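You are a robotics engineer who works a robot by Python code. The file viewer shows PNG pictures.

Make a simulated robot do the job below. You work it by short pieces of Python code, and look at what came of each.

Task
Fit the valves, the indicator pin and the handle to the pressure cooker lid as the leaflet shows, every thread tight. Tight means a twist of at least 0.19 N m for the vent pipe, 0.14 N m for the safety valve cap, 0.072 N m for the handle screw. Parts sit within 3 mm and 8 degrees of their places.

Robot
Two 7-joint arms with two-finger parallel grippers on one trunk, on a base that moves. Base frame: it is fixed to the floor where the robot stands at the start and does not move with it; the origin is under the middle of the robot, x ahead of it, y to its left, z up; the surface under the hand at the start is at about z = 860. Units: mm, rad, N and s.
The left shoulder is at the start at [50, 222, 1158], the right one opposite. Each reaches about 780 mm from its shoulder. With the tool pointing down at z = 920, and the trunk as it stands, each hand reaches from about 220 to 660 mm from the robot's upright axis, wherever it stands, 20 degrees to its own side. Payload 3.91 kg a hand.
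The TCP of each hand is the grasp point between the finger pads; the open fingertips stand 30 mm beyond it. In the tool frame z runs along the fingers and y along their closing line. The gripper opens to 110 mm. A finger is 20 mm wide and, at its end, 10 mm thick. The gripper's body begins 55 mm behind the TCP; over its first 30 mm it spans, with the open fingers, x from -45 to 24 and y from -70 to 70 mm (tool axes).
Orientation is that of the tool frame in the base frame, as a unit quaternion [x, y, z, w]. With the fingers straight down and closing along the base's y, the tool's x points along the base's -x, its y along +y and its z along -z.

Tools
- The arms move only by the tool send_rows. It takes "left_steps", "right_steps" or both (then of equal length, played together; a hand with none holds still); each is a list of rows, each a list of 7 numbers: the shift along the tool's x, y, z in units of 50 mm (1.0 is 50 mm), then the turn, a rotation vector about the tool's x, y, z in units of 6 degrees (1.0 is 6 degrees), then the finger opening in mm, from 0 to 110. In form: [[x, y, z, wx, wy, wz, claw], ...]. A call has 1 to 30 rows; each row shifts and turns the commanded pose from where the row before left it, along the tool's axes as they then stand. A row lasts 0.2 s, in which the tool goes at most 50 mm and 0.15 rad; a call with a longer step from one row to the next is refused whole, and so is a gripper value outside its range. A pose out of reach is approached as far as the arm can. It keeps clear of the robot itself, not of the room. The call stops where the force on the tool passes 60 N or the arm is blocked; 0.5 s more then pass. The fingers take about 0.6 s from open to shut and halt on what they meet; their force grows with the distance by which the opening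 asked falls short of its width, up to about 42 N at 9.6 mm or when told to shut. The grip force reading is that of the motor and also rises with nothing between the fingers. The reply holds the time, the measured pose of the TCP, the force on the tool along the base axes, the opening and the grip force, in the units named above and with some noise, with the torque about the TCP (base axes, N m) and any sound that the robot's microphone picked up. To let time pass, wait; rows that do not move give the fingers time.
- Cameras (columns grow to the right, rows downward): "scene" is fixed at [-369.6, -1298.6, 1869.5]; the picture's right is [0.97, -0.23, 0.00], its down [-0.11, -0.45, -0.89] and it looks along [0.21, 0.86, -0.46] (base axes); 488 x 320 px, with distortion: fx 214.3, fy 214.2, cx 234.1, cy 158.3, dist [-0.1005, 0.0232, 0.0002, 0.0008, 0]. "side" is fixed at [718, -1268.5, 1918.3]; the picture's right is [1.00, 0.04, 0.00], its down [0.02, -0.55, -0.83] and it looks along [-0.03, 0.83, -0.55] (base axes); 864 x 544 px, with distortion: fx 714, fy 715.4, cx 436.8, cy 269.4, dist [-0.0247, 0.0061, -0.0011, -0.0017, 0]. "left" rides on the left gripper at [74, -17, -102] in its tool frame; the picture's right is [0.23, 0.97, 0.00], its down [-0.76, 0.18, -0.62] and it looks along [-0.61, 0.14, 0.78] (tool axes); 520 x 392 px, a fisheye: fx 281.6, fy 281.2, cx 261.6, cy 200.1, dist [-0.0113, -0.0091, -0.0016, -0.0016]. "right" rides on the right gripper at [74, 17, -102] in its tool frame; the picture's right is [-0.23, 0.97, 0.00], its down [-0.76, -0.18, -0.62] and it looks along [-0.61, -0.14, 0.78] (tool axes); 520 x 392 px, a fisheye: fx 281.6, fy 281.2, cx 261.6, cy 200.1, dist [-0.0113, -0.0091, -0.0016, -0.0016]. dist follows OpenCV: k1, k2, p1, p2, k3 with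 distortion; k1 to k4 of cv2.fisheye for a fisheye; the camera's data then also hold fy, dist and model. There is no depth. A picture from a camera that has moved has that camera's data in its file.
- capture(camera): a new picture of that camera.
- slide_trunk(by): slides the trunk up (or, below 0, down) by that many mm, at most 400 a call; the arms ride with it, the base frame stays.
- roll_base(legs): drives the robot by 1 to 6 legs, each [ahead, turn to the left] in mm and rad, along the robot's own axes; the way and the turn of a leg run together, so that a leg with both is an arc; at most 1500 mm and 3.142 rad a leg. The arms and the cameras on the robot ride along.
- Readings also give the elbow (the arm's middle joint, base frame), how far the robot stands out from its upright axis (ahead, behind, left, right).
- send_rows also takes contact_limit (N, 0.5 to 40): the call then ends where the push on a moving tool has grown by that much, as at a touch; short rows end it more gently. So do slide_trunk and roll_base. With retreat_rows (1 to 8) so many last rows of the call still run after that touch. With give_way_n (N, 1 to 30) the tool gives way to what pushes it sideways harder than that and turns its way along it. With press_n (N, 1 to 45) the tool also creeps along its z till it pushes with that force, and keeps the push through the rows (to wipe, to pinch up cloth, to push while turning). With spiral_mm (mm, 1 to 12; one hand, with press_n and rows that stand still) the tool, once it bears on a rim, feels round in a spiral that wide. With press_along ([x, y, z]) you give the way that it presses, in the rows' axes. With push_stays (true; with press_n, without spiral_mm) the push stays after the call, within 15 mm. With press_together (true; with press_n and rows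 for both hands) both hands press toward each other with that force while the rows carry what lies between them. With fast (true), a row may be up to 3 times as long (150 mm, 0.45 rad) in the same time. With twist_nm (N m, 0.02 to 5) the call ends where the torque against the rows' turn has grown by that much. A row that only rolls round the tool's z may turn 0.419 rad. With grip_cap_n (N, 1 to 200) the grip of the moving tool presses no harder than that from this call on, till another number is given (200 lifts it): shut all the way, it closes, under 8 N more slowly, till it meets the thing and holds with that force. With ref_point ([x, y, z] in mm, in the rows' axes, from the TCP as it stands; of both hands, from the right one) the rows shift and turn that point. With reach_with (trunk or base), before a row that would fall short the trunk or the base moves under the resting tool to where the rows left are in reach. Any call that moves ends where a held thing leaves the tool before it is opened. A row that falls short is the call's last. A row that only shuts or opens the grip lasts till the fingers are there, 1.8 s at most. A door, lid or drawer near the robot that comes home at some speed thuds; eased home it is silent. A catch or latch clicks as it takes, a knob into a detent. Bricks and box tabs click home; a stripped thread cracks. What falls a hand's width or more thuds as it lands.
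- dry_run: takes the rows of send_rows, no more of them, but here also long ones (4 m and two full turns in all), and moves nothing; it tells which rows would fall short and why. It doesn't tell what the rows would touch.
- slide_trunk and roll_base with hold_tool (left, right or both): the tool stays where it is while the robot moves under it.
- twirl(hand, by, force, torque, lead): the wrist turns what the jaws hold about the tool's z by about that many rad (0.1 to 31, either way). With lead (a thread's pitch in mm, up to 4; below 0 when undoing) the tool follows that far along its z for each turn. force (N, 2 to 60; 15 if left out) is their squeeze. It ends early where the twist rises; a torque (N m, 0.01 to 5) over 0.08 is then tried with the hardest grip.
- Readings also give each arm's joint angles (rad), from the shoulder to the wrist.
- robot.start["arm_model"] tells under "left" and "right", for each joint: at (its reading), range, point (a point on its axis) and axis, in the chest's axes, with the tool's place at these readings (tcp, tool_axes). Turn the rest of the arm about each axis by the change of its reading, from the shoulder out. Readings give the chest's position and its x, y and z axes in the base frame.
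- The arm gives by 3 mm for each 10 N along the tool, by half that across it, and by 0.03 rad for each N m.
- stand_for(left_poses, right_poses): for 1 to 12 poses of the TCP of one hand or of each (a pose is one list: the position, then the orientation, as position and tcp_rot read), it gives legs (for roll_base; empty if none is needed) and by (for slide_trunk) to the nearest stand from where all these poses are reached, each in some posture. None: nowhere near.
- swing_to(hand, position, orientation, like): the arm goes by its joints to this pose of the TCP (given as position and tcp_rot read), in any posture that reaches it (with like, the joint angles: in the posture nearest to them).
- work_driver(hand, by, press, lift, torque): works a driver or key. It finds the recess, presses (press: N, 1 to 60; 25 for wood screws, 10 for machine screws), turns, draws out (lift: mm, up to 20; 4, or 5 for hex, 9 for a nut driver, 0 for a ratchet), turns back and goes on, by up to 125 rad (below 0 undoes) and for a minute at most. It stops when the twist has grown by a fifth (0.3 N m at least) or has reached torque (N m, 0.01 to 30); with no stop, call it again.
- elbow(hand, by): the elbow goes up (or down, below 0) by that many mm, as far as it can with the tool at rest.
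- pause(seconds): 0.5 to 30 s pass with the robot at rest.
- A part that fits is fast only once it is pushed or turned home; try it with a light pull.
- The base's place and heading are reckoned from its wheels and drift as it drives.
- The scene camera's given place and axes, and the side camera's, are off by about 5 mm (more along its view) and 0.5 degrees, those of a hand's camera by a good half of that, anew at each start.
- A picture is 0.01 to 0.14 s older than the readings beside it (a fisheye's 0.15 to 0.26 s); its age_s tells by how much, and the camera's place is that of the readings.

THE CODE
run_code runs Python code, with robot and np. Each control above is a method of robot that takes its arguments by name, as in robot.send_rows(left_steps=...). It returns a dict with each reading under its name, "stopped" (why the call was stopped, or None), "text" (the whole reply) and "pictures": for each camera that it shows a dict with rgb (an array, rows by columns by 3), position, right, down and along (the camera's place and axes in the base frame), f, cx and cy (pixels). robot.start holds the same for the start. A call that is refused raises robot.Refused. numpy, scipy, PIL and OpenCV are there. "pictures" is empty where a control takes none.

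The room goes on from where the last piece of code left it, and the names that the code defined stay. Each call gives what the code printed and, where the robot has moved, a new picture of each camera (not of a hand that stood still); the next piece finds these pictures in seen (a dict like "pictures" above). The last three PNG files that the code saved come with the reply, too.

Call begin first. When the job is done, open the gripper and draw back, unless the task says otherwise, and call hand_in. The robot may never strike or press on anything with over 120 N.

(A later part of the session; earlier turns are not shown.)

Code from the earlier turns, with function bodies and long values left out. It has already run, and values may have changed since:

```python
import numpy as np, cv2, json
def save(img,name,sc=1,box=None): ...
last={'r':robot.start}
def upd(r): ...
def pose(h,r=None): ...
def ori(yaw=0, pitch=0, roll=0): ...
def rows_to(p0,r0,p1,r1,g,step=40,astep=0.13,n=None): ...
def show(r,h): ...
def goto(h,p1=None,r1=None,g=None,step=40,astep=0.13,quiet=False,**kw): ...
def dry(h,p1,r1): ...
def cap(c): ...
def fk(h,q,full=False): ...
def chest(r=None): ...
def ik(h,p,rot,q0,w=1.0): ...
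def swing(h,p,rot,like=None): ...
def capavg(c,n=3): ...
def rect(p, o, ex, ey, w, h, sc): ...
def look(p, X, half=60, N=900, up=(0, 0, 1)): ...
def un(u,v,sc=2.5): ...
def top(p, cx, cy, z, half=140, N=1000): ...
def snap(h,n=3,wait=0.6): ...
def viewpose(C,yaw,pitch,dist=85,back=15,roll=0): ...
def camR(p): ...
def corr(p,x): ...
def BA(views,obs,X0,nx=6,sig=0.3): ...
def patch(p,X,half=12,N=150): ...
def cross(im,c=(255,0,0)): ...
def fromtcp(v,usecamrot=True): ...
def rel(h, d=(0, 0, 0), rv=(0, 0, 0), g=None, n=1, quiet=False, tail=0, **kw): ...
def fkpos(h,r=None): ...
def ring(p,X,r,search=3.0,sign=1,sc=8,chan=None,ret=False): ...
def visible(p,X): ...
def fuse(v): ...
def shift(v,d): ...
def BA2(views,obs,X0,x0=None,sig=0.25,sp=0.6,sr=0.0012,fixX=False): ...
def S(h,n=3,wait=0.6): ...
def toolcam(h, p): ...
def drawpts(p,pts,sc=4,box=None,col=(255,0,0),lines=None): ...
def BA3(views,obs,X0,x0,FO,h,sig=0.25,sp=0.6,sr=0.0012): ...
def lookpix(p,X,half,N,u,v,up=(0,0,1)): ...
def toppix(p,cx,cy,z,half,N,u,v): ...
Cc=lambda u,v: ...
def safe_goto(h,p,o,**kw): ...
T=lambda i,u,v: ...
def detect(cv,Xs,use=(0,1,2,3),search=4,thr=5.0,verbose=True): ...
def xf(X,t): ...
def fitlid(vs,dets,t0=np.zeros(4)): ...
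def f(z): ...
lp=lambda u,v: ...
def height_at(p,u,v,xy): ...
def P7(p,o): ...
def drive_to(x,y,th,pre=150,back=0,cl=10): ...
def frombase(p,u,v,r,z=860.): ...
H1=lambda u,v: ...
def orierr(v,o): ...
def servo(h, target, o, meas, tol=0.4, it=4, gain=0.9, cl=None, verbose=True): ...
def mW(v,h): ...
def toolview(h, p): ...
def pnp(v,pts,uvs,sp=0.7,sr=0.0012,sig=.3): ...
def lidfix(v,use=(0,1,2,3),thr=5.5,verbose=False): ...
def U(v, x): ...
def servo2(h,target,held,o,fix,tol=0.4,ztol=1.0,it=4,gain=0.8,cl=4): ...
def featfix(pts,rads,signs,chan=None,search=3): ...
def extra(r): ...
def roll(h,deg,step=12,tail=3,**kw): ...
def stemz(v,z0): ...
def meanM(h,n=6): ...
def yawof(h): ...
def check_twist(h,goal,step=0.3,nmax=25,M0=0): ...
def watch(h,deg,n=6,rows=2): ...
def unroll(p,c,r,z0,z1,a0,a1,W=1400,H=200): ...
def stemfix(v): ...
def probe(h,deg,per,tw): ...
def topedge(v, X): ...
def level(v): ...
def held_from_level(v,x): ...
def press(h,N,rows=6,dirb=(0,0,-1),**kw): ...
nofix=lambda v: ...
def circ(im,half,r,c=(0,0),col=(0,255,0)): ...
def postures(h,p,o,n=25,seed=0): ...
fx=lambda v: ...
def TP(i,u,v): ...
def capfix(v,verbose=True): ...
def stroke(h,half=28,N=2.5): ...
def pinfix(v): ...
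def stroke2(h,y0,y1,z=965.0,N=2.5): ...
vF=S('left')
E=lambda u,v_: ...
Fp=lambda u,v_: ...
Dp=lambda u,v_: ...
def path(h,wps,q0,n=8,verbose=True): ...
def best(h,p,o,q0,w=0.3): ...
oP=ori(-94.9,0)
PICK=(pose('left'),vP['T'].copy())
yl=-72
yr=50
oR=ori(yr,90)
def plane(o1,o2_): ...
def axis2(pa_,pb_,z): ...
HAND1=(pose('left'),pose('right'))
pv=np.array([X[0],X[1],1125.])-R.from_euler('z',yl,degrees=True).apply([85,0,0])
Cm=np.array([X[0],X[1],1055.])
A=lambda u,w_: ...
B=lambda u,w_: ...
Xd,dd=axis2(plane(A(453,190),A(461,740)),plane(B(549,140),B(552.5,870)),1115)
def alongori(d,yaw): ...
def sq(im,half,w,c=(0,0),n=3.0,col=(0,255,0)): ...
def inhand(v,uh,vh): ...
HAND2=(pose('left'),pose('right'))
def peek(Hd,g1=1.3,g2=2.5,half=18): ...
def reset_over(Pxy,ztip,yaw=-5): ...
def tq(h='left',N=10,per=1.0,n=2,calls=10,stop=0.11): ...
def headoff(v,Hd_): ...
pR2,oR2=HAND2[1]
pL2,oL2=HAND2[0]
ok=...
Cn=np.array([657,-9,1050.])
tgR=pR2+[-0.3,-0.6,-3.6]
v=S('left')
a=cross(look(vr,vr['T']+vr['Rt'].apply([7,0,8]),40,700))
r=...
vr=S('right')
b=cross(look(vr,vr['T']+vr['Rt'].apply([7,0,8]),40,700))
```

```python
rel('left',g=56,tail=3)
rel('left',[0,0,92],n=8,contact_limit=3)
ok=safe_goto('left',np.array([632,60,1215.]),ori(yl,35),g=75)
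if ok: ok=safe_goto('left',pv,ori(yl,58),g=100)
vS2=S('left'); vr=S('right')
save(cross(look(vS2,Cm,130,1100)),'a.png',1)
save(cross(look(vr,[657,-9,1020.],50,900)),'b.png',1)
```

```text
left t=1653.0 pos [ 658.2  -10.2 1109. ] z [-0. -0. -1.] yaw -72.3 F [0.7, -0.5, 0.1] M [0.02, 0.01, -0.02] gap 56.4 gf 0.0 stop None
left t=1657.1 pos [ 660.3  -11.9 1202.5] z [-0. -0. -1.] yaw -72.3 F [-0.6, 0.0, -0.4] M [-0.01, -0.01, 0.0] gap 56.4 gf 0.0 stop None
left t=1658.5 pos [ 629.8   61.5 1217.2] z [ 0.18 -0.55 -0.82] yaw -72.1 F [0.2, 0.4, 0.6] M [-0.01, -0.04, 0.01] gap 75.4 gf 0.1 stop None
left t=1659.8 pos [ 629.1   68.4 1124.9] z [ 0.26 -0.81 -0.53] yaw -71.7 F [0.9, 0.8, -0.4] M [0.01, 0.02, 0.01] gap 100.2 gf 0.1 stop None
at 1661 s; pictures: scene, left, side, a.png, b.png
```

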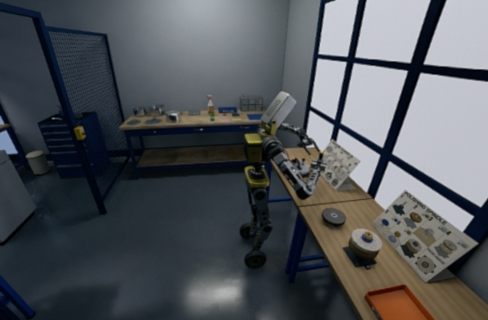

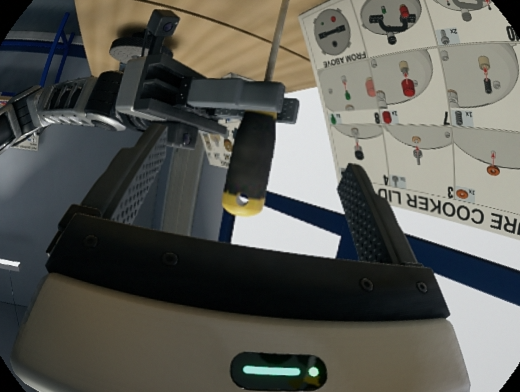

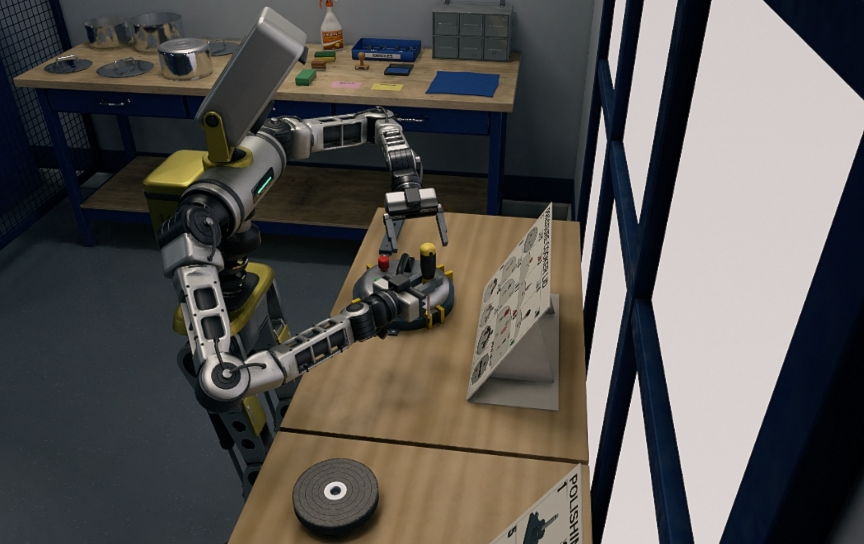

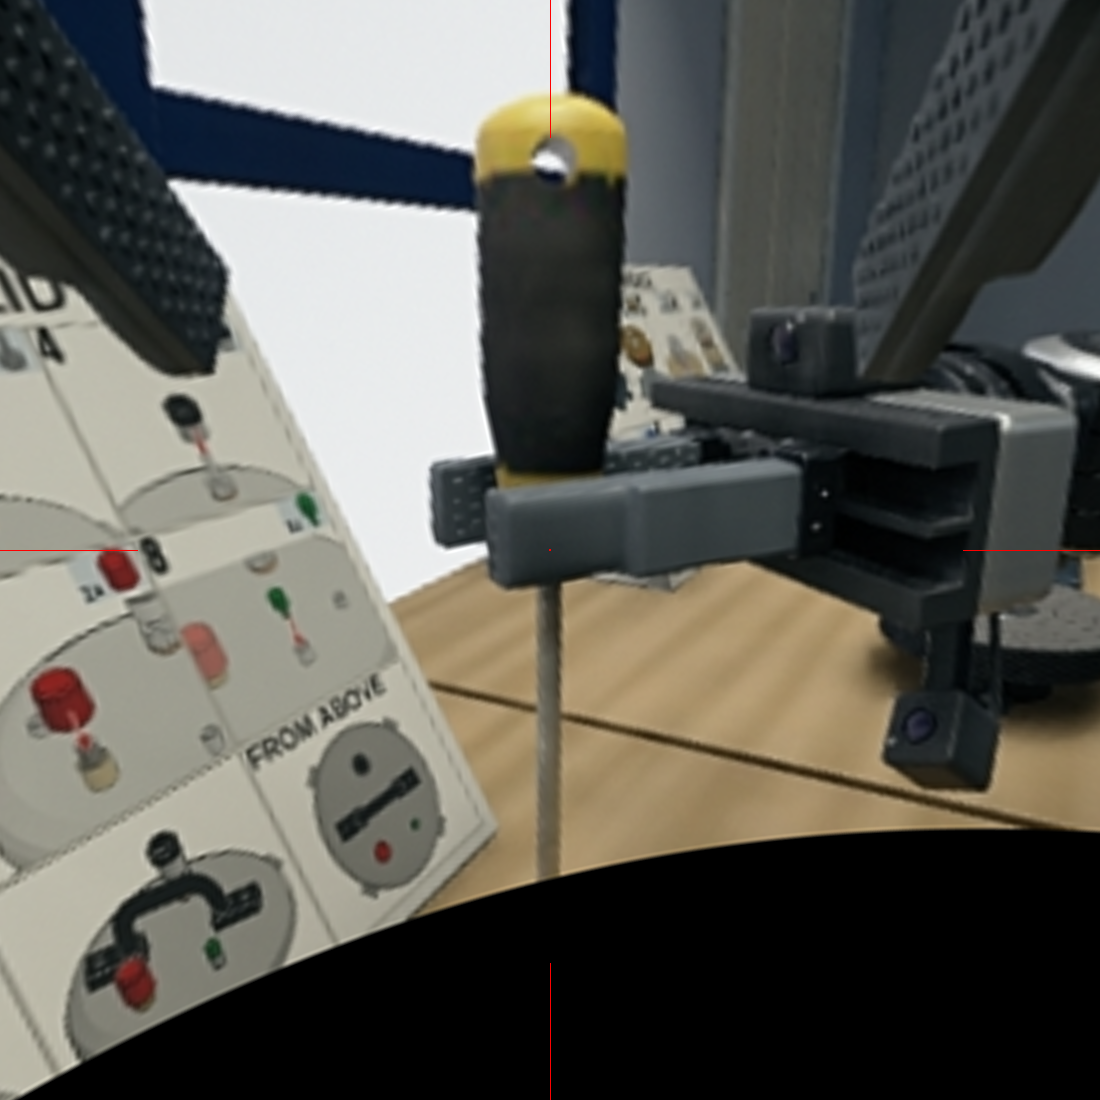

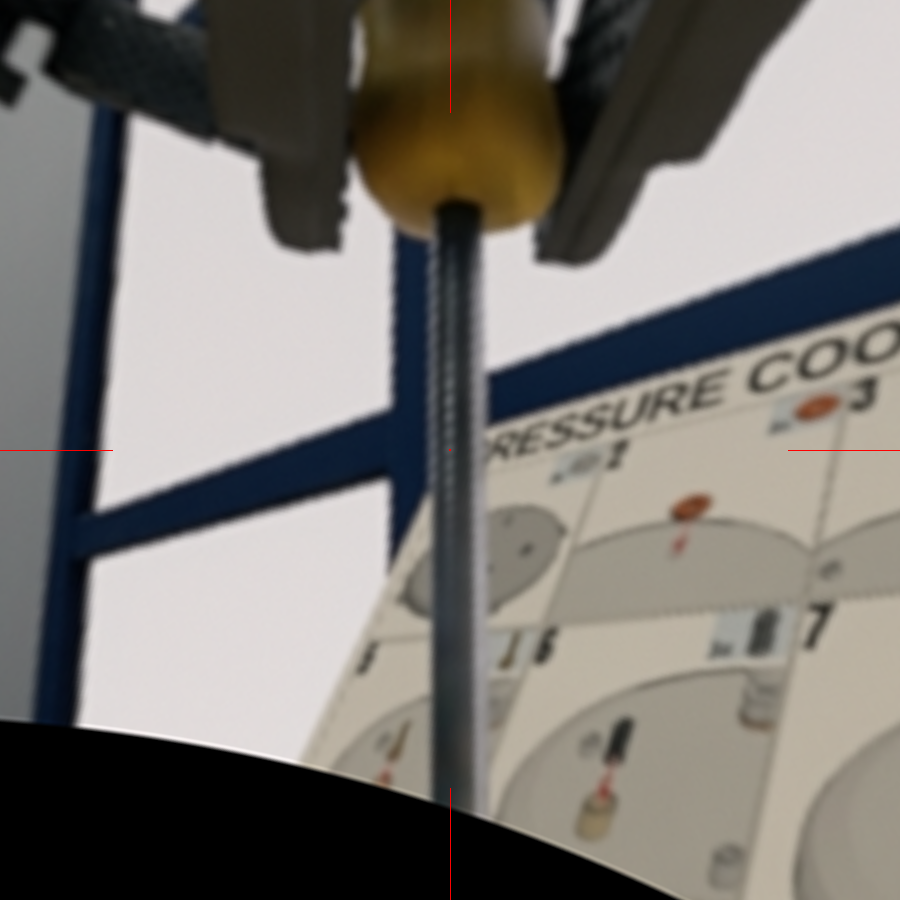

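```python
A=lambda u,w_:lookpix(vr,[657,-9,1020.],50,900,u,w_); B=lambda u,w_:lookpix(vS2,Cm,130,1100,u,w_)
Xd2,dd2=axis2(plane(A(458,215),A(460,790)),plane(B(551.5,155),B(548,870)),1115); print(Xd2,dd2*100,height_at(*B(551,93),Xd2))
pL1,oL1=HAND1[0]
tgL=pL1+[Xd2[0]-Xd[0],Xd2[1]-Xd[1],-3.3]
ok=safe_goto('left',tgL-oL1.apply([0,0,60]),oL1,g=56)
rel('left',tgL-oL1.apply([0,0,45])-pose('left')[0],n=3,contact_limit=3)
rel('left',tgL-pose('left')[0],n=8,contact_limit=3)
v=S('left'); print(tgL-pose('left')[0],v['Rt'].inv().apply(Xd2-v['T']),v['Rt'].inv().apply(dd2))
t=toolview('left',v)
save(cross(look(t,[-15,0,-19],50,800,up=(1,0,0))),'a.png',1)
```

```text
[ 656.76  -10.5  1115.  ] [   0.41    0.24 -100.  ] [ 656.75  -10.51 1153.54]
left t=1662.3 pos [ 635.5   66.5 1114.6] z [ 0.31 -0.95 -0.05] yaw -67.7 F [0.4, -0.9, -0.8] M [0.01, 0.0, -0.04] gap 55.7 gf 0.0 stop None
left t=1663.5 pos [ 636.5   47.8 1114.3] z [ 0.31 -0.95 -0.05] yaw -65.8 F [-0.6, 0.5, 0.0] M [0.01, -0.03, -0.05] gap 55.7 gf 0.0 stop None
left t=1665.6 pos [ 651.2    6.7 1111.1] z [ 0.31 -0.95 -0.05] yaw -65.3 F [0.0, -0.2, -0.5] M [0.0, -0.01, 0.01] gap 55.7 gf 0.1 stop None
[ 0.88 -1.2   1.1 ] [-4.04  1.03 18.67] [1.   0.01 0.05]
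at 1666 s; pictures: scene, left, side, a.png
```

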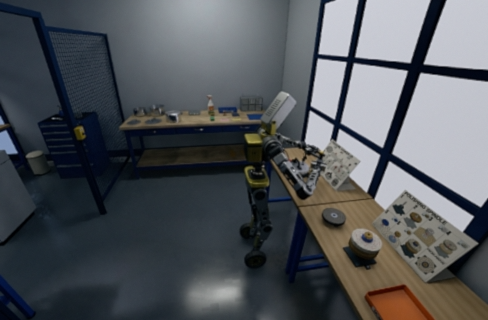

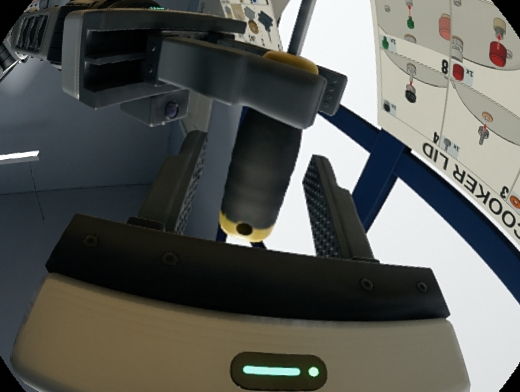

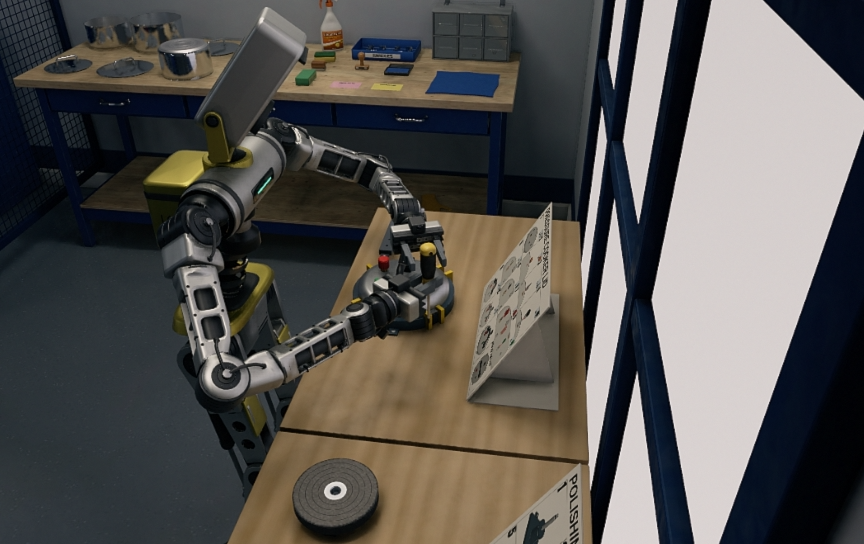

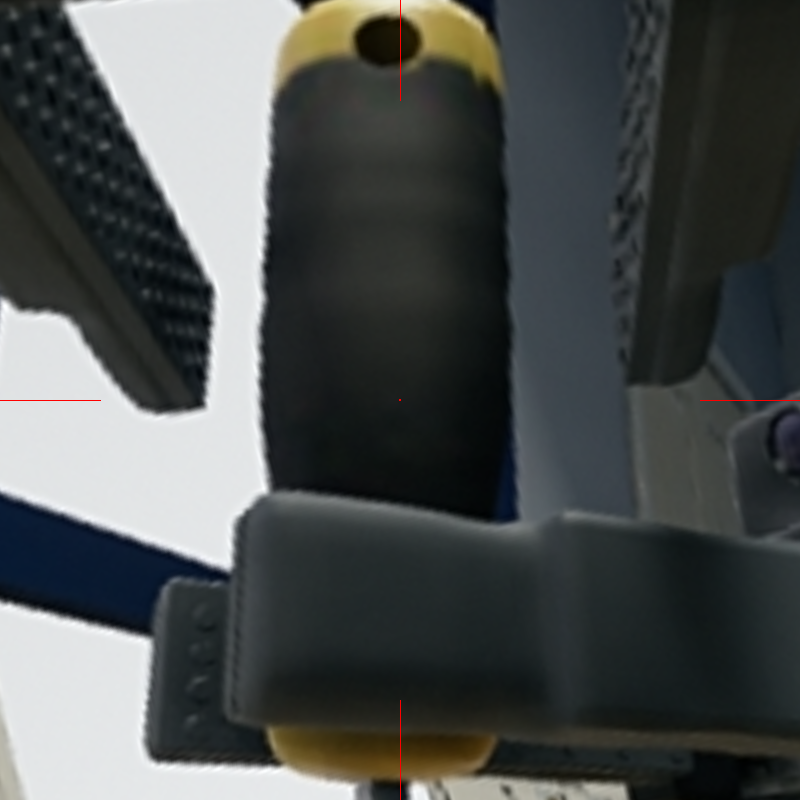

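```python
rel('left',v['Rt'].apply([0,1.4,0.3]),g=42,n=2,tail=2)
r=rel('left',g=0,tail=7,grip_cap_n=12); show(r,'right'); print(r['left_mean force'],r['right_mean force'])
r=rel('left',g=0,tail=4,grip_cap_n=200); show(r,'right'); print(r['left_mean force'],r['right_mean force'])
if r['left_gripper_force']>35 and 30<r['left_finger_gap']<35:
    r=rel('right',g=30,tail=5); show(r,'left')
    r=rel('right',g=60,tail=3)
    r=rel('right',-oR.apply([0,0,75]),n=6,contact_limit=3); show(r,'left')
v=S('left'); vr=S('right')
Cn=np.array([657,-10,1048.])
save(np.hstack([cross(look(vr,Cn,60,700)),cross(look(v,Cn,60,700))]),'a.png',1)
```

```text
left t=1667.4 pos [ 652.2    7.4 1112.9] z [ 0.31 -0.95 -0.05] yaw -66.1 F [0.3, 0.3, -0.3] M [0.0, -0.03, 0.0] gap 41.8 gf 0.0 stop None
left t=1669.8 pos [ 652.7    7.3 1113. ] z [ 0.31 -0.95 -0.05] yaw -64.5 F [-1.3, -0.3, -0.5] M [0.04, -0.02, 0.01] gap 33.1 gf 10.8 stop None
right t=1669.8 pos [ 652.7  -15.9 1064.4] z [0.65 0.76 0.  ] yaw -43.4 F [0.8, 0.1, 0.9] M [0.04, 0.07, -0.06] gap 25.1 gf 40.6 stop None
[-0.62, 0.18, 0.19] [0.93, 0.06, 0.08]
left t=1670.9 pos [ 652.7    7.3 1112.9] z [ 0.31 -0.95 -0.05] yaw -66.1 F [-1.1, 0.1, 0.5] M [-0.02, -0.01, 0.01] gap 32.3 gf 39.7 stop None
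right t=1670.9 pos [ 652.7  -15.8 1064.3] z [0.65 0.76 0.  ] yaw -43.4 F [1.5, 1.6, 0.2] M [0.04, 0.03, -0.03] gap 25.1 gf 40.9 stop None
[-1.16, 0.17, -0.08] [1.39, 0.15, 0.1]
right t=1672.5 pos [ 652.7  -15.8 1064.3] z [ 0.65  0.76 -0.  ] yaw -38.6 F [0.7, 1.2, 0.2] M [0.0, -0.01, 0.02] gap 30.4 gf 0.0 stop None
left t=1672.5 pos [ 651.9    6.5 1112.1] z [ 0.31 -0.95 -0.05] yaw -65.3 F [-0.5, -0.4, -0.3] M [0.03, 0.02, -0.03] gap 32.3 gf 39.8 stop None
right t=1673.7 pos [ 652.8  -15.8 1064.3] z [0.65 0.76 0.  ] yaw -43.4 F [-0.8, -1.3, 0.0] M [0.02, -0.01, 0.01] gap 60.4 gf 0.0 stop None
right t=1677.1 pos [ 604.1  -72.9 1064.3] z [ 0.65  0.76 -0.  ] yaw -38.6 F [0.4, 0.7, -0.2] M [-0.01, -0.03, 0.01] gap 60.4 gf 0.0 stop None
left t=1677.1 pos [ 651.8    6.4 1112.1] z [ 0.31 -0.95 -0.05] yaw -66.7 F [0.1, 0.0, -1.0] M [-0.01, 0.04, -0.04] gap 32.3 gf 40.2 stop None
at 1678 s; pictures: scene, right, left, side, a.png
```

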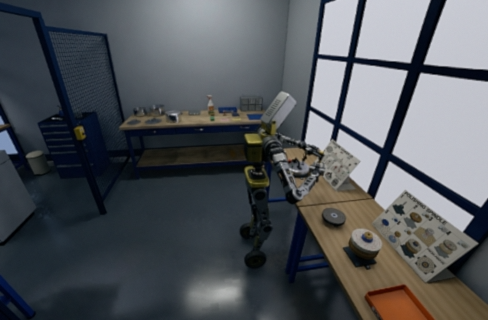

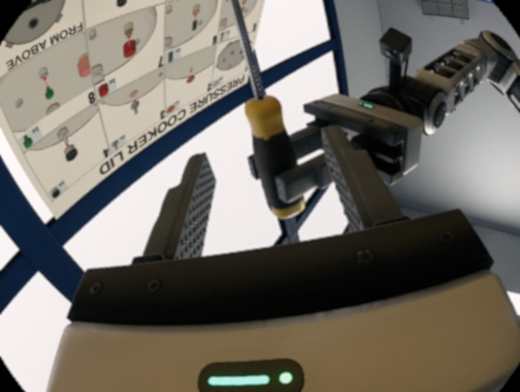

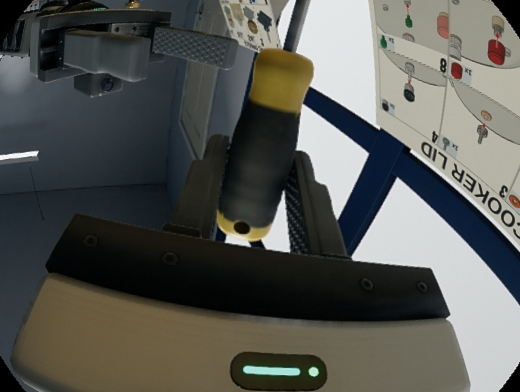

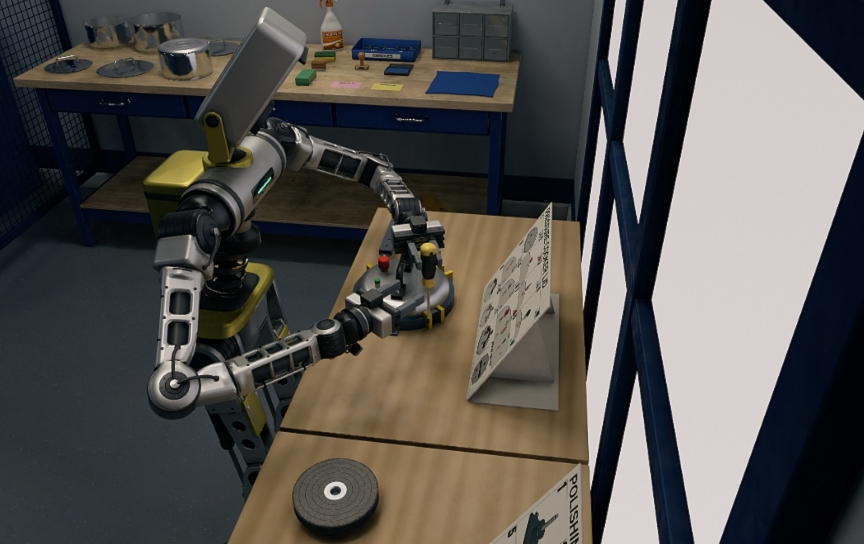

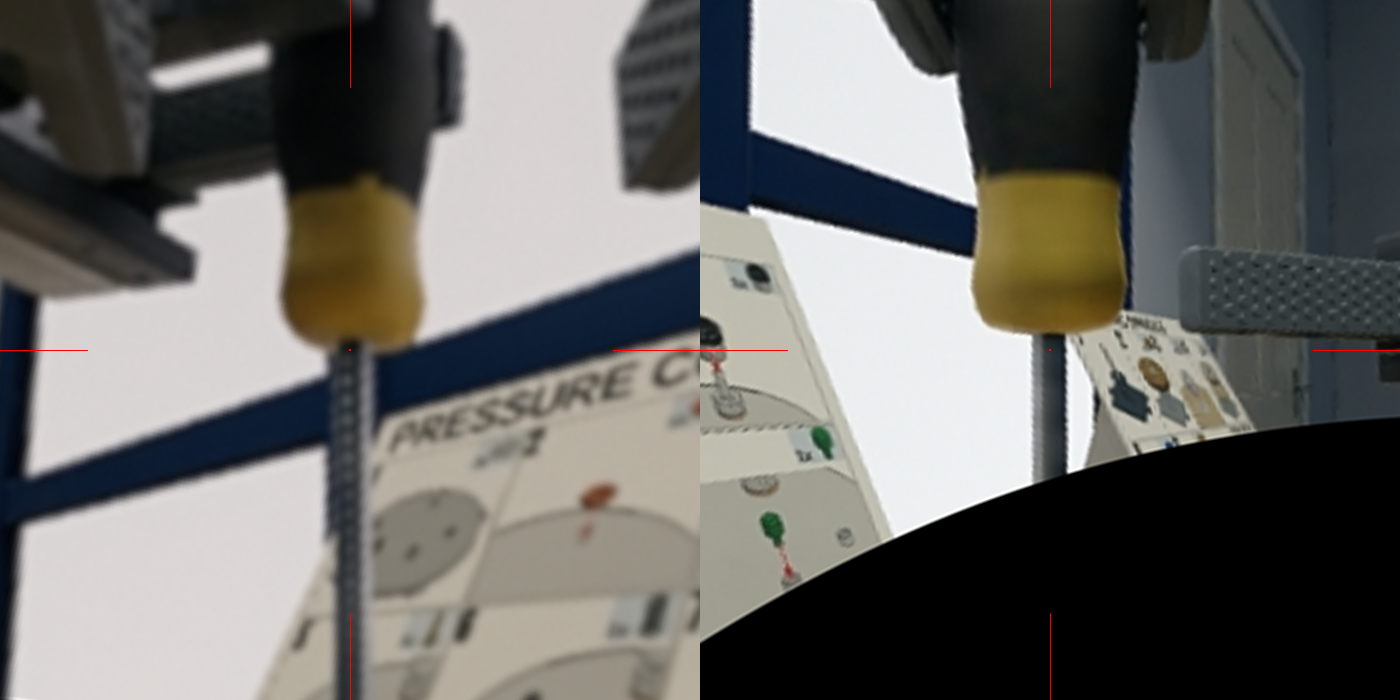

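```python
ok=safe_goto('right',np.array([595,-140,1100.]),ori(yr,70),g=80)
if ok: ok=safe_goto('right',np.array([518,-203,1146.]),ori(55,25))
if ok: ok=safe_goto('left',np.array([650,30,1210.]),ori(yl,70))
if ok: ok=safe_goto('left',np.array([650,260,1220.]),ori(-80,30))
if ok: ok=safe_goto('left',np.array([741,391,1129.]),oP)
if ok:
    r=upd(robot.slide_trunk(by=-78)); show(r,'left'); show(r,'right')
    (pP,oPk),TP=PICK
    ok=safe_goto('left',pP+[0,8,50],oPk)
v=S('left'); print(v['T'],TP)
save(v['rgb'],'a.png',2)
```

```text
right t=1679.4 pos [ 591.9 -143.  1099.7] z [ 0.6   0.72 -0.34] yaw 51.5 F [-0.1, 0.6, 0.4] M [0.0, 0.0, 0.0] gap 80.4 gf 0.0 stop None
right t=1681.2 pos [ 520.4 -203.2 1145.5] z [ 0.24  0.34 -0.91] yaw 54.9 F [0.9, -0.1, 0.1] M [0.0, 0.07, -0.02] gap 80.4 gf 0.0 stop None
left t=1682.3 pos [ 654.2   30.9 1210.3] z [ 0.29 -0.9  -0.34] yaw -71.6 F [-0.1, -0.5, -1.3] M [0.0, -0.01, 0.01] gap 32.3 gf 39.7 stop None
left t=1684.0 pos [ 645.4  259.7 1220.5] z [ 0.09 -0.49 -0.87] yaw -79.8 F [0.0, -0.1, -0.8] M [-0.03, 0.03, -0.01] gap 32.3 gf 39.8 stop None
left t=1685.5 pos [ 741.2  390.6 1131.8] z [-0.  0. -1.] yaw -94.8 F [0.2, 0.4, -0.7] M [-0.02, 0.0, 0.01] gap 32.3 gf 40.3 stop None
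left t=1686.9 pos [ 741.5  390.1 1058.1] z [ 0.  0. -1.] yaw -94.9 F [0.7, -0.4, -1.7] M [-0.02, -0.04, 0.04] gap 32.3 gf 39.9 stop None
right t=1686.9 pos [ 521.4 -201.9 1070.8] z [ 0.24  0.35 -0.91] yaw 54.9 F [-0.2, 0.0, -1.0] M [0.0, -0.02, -0.01] gap 80.4 gf 0.0 stop None
left t=1688.2 pos [791.5 356.6 942.9] z [-0. -0. -1.] yaw -95.4 F [0.1, 0.5, -0.2] M [-0.05, 0.02, 0.01] gap 32.3 gf 40.1 stop None
[791.6  357.25 943.5 ] [793.26 349.21 892.78]
at 1689 s; pictures: scene, right, left, side, a.png
```

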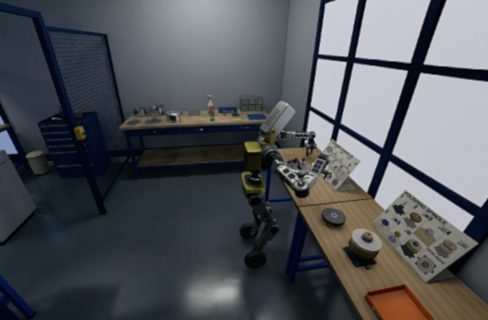

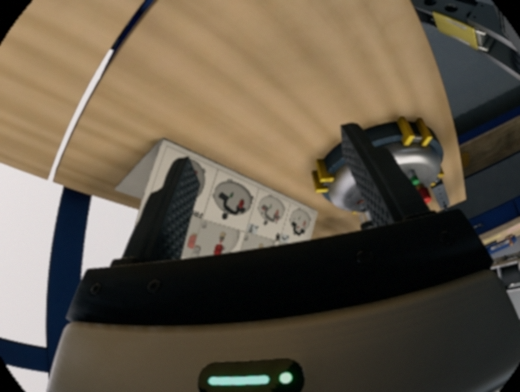

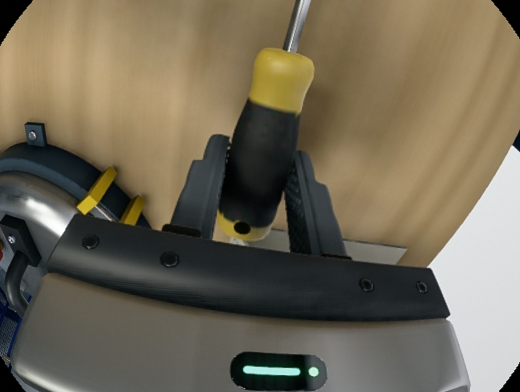

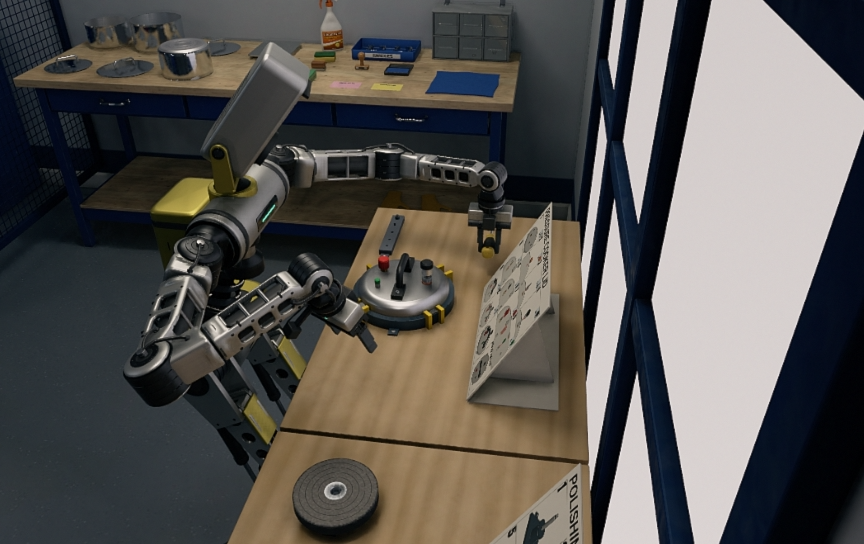

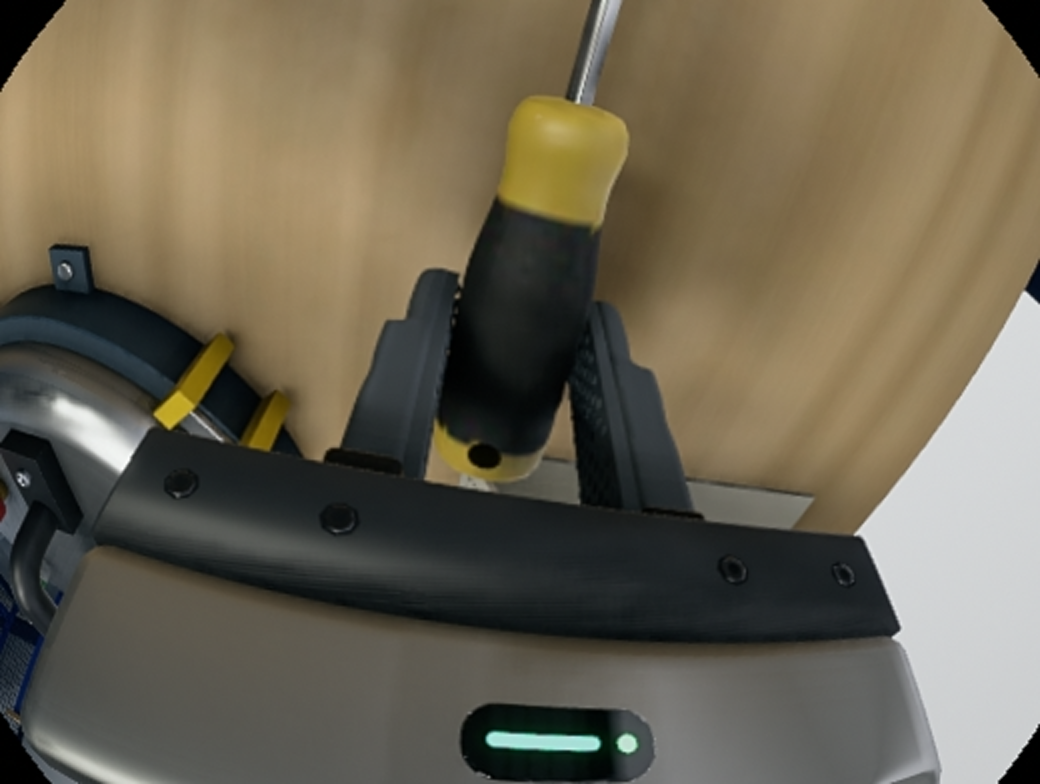

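```python
rel('left',TP+[0,0,12]-v['T'],n=7,contact_limit=4)
r=rel('left',[0,0,-15],n=15,contact_limit=2.5); print(extra(r))
v=S('left'); print(v['T'],TP,last['r']['left_mean force'])
if v['T'][2]<TP[2]+2.5:
    r=rel('left',g=36,tail=5); print(extra(r))
    r=rel('left',g=54,tail=3)
    r=rel('left',[0,3,50],n=6,contact_limit=3); print(extra(r))
    safe_goto('left',np.array([789,373,999.]),ori(-95,0),g=90)
    vG=S('left')
    save(np.hstack([top(vF,797,410,877,125,700),top(vG,797,410,877,125,700)]),'a.png',1)
```

```text
left t=1690.7 pos [793.8 349.2 900.3] z [-0. -0. -1.] yaw -95.3 F [0.1, 0.4, -1.2] M [-0.02, -0.01, 0.01] gap 32.3 gf 39.9 stop None
left t=1693.2 pos [794.  349.6 893.2] z [-0. -0. -1.] yaw -95.3 F [-0.6, -0.5, -0.5] M [-0.05, 0.02, 0.03] gap 32.3 gf 40.5 stop stopped in row 10 (left hand): the force on the tool changed by as much as was asked; the commanded pose now lies on the row's line, as far along as the tool got
["left joints allow a turn about the tool's z of: [1.745, -4.363]", 'stops so far: 1', "stopped in row 10 (left hand): the force on the tool changed by as much as was asked; the commanded pose now lies on the row's line, as far along as the tool got"]
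[795.03 350.83 892.83] [793.26 349.21 892.78] [-0.32, 0.14, 0.13]
left t=1695.2 pos [796.2 351.  892.3] z [-0. -0. -1.] yaw -95.3 F [0.0, -0.4, -0.5] M [-0.03, -0.01, 0.0] gap 36.4 gf 0.0 stop None
["left joints allow a turn about the tool's z of: [1.745, -4.363]", 'stops so far: 1']
left t=1696.3 pos [796.2 351.  892.3] z [-0. -0. -1.] yaw -95.3 F [-0.3, 0.7, 0.1] M [0.05, -0.02, 0.01] gap 54.1 gf 0.0 stop None
left t=1698.8 pos [794.7 353.9 943.4] z [-0. -0. -1.] yaw -95.3 F [-0.5, -0.1, -0.3] M [0.02, -0.01, 0.01] gap 54.1 gf 0.0 stop None
["left joints allow a turn about the tool's z of: [1.745, -4.363]", 'stops so far: 1']
left t=1699.8 pos [785.8 370.  995.3] z [ 0.01 -0.   -1.  ] yaw -94.9 F [0.3, 0.8, 0.1] M [0.03, -0.01, -0.02] gap 90.3 gf 0.0 stop None
at 1700 s; pictures: scene, left, side, a.png
```

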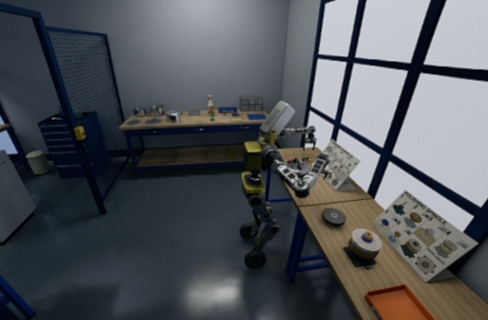

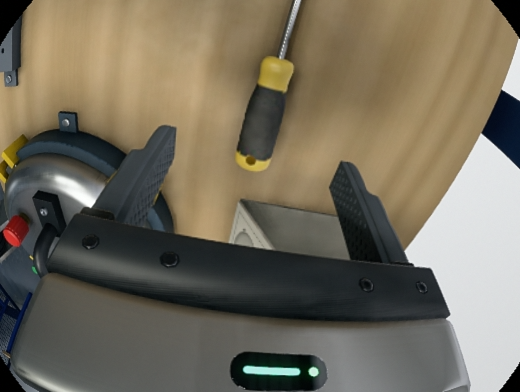

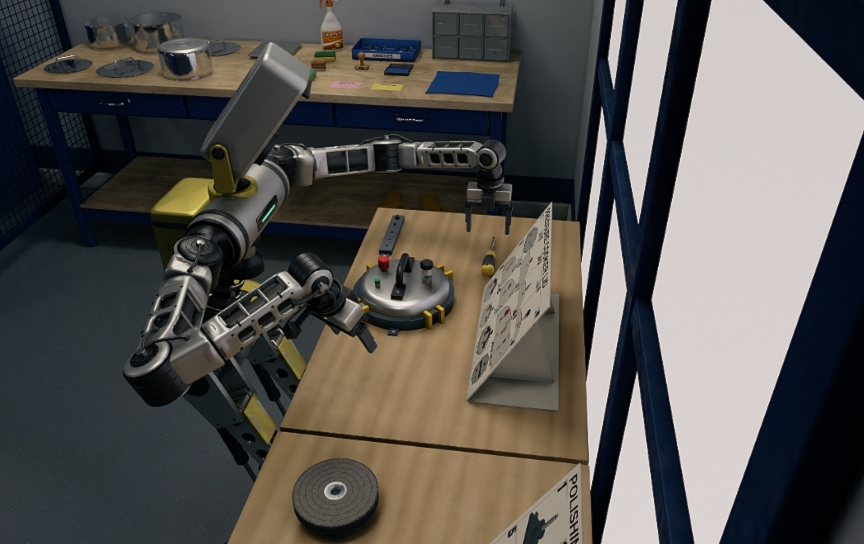

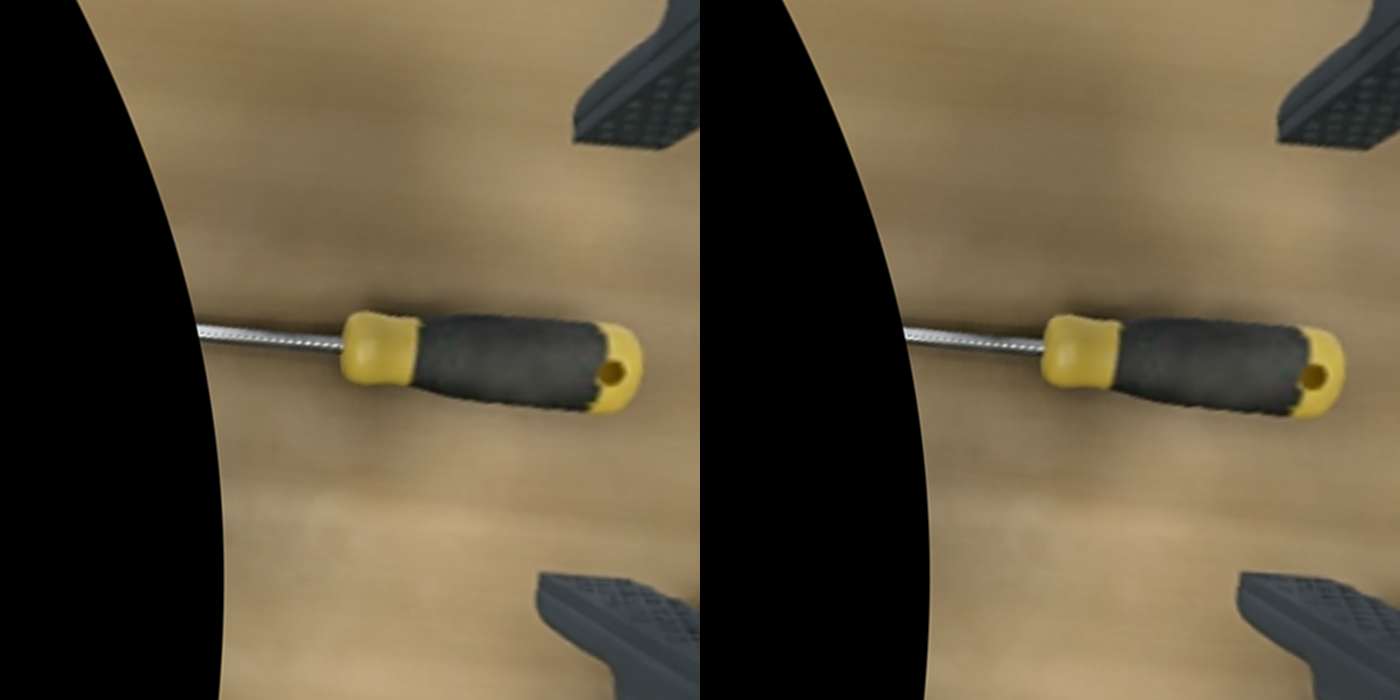

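```python
safe_goto('left',np.array([680,390,1040.]),ori(-100,20),g=105)
safe_goto('left',np.array([600,345,975.]),ori(-100,42),contact_limit=4)
v1=S('left',4)
a=np.clip(255*(look(v1,[580,235,945],90,1100)/255.*1.1)**0.75,0,255).astype(np.uint8); save(a,'a.png',1)
safe_goto('left',np.array([640,330,1070.]),ori(-130,25))
safe_goto('left',np.array([665,200,1060.]),ori(-183,25))
v2=S('left',4)
b=np.clip(255*(look(v2,[580,199,940],115,1100)/255.*1.1)**0.75,0,255).astype(np.uint8); save(b,'b.png',1)
safe_goto('left',np.array([640,190,1090.]),ori(-90,10))
safe_goto('left',np.array([690,40,1020.]),ori(-10,35))
v3=S('left',4)
c=look(v3,[790,20,910],190,1100); save(c,'c.png',1)
```

```text
left t=1701.4 pos [ 680.5  392.8 1043.8] z [-0.06 -0.33 -0.94] yaw -100.1 F [-0.3, 0.0, -0.2] M [0.02, 0.01, -0.02] gap 105.2 gf 0.1 stop None
left t=1706.5 pos [602.8 343.7 975.6] z [-0.12 -0.66 -0.74] yaw -100.1 F [-1.2, -0.9, 0.8] M [0.01, -0.01, -0.01] gap 105.2 gf 0.1 stop None
left t=1709.2 pos [ 637.7  329.8 1069.9] z [-0.27 -0.33 -0.91] yaw -129.4 F [-0.6, 0.0, 0.0] M [0.03, -0.02, -0.03] gap 105.2 gf 0.1 stop None
left t=1711.4 pos [ 666.4  199.6 1058.6] z [-0.42  0.02 -0.91] yaw 176.8 F [-0.7, -0.2, 0.2] M [-0.04, -0.05, 0.01] gap 105.2 gf 0.0 stop None
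left t=1715.0 pos [ 636.9  188.7 1090.2] z [ 0.   -0.17 -0.98] yaw -90.4 F [0.9, 0.1, 0.6] M [0.02, -0.01, 0.0] gap 105.2 gf 0.1 stop None
left t=1717.9 pos [ 695.7   40.  1021.8] z [ 0.57 -0.1  -0.82] yaw -9.6 F [0.2, 0.0, -1.4] M [-0.02, -0.03, 0.03] gap 105.2 gf 0.0 stop None
at 1718 s; pictures: scene, left, side, a.png, b.png, c.png
```

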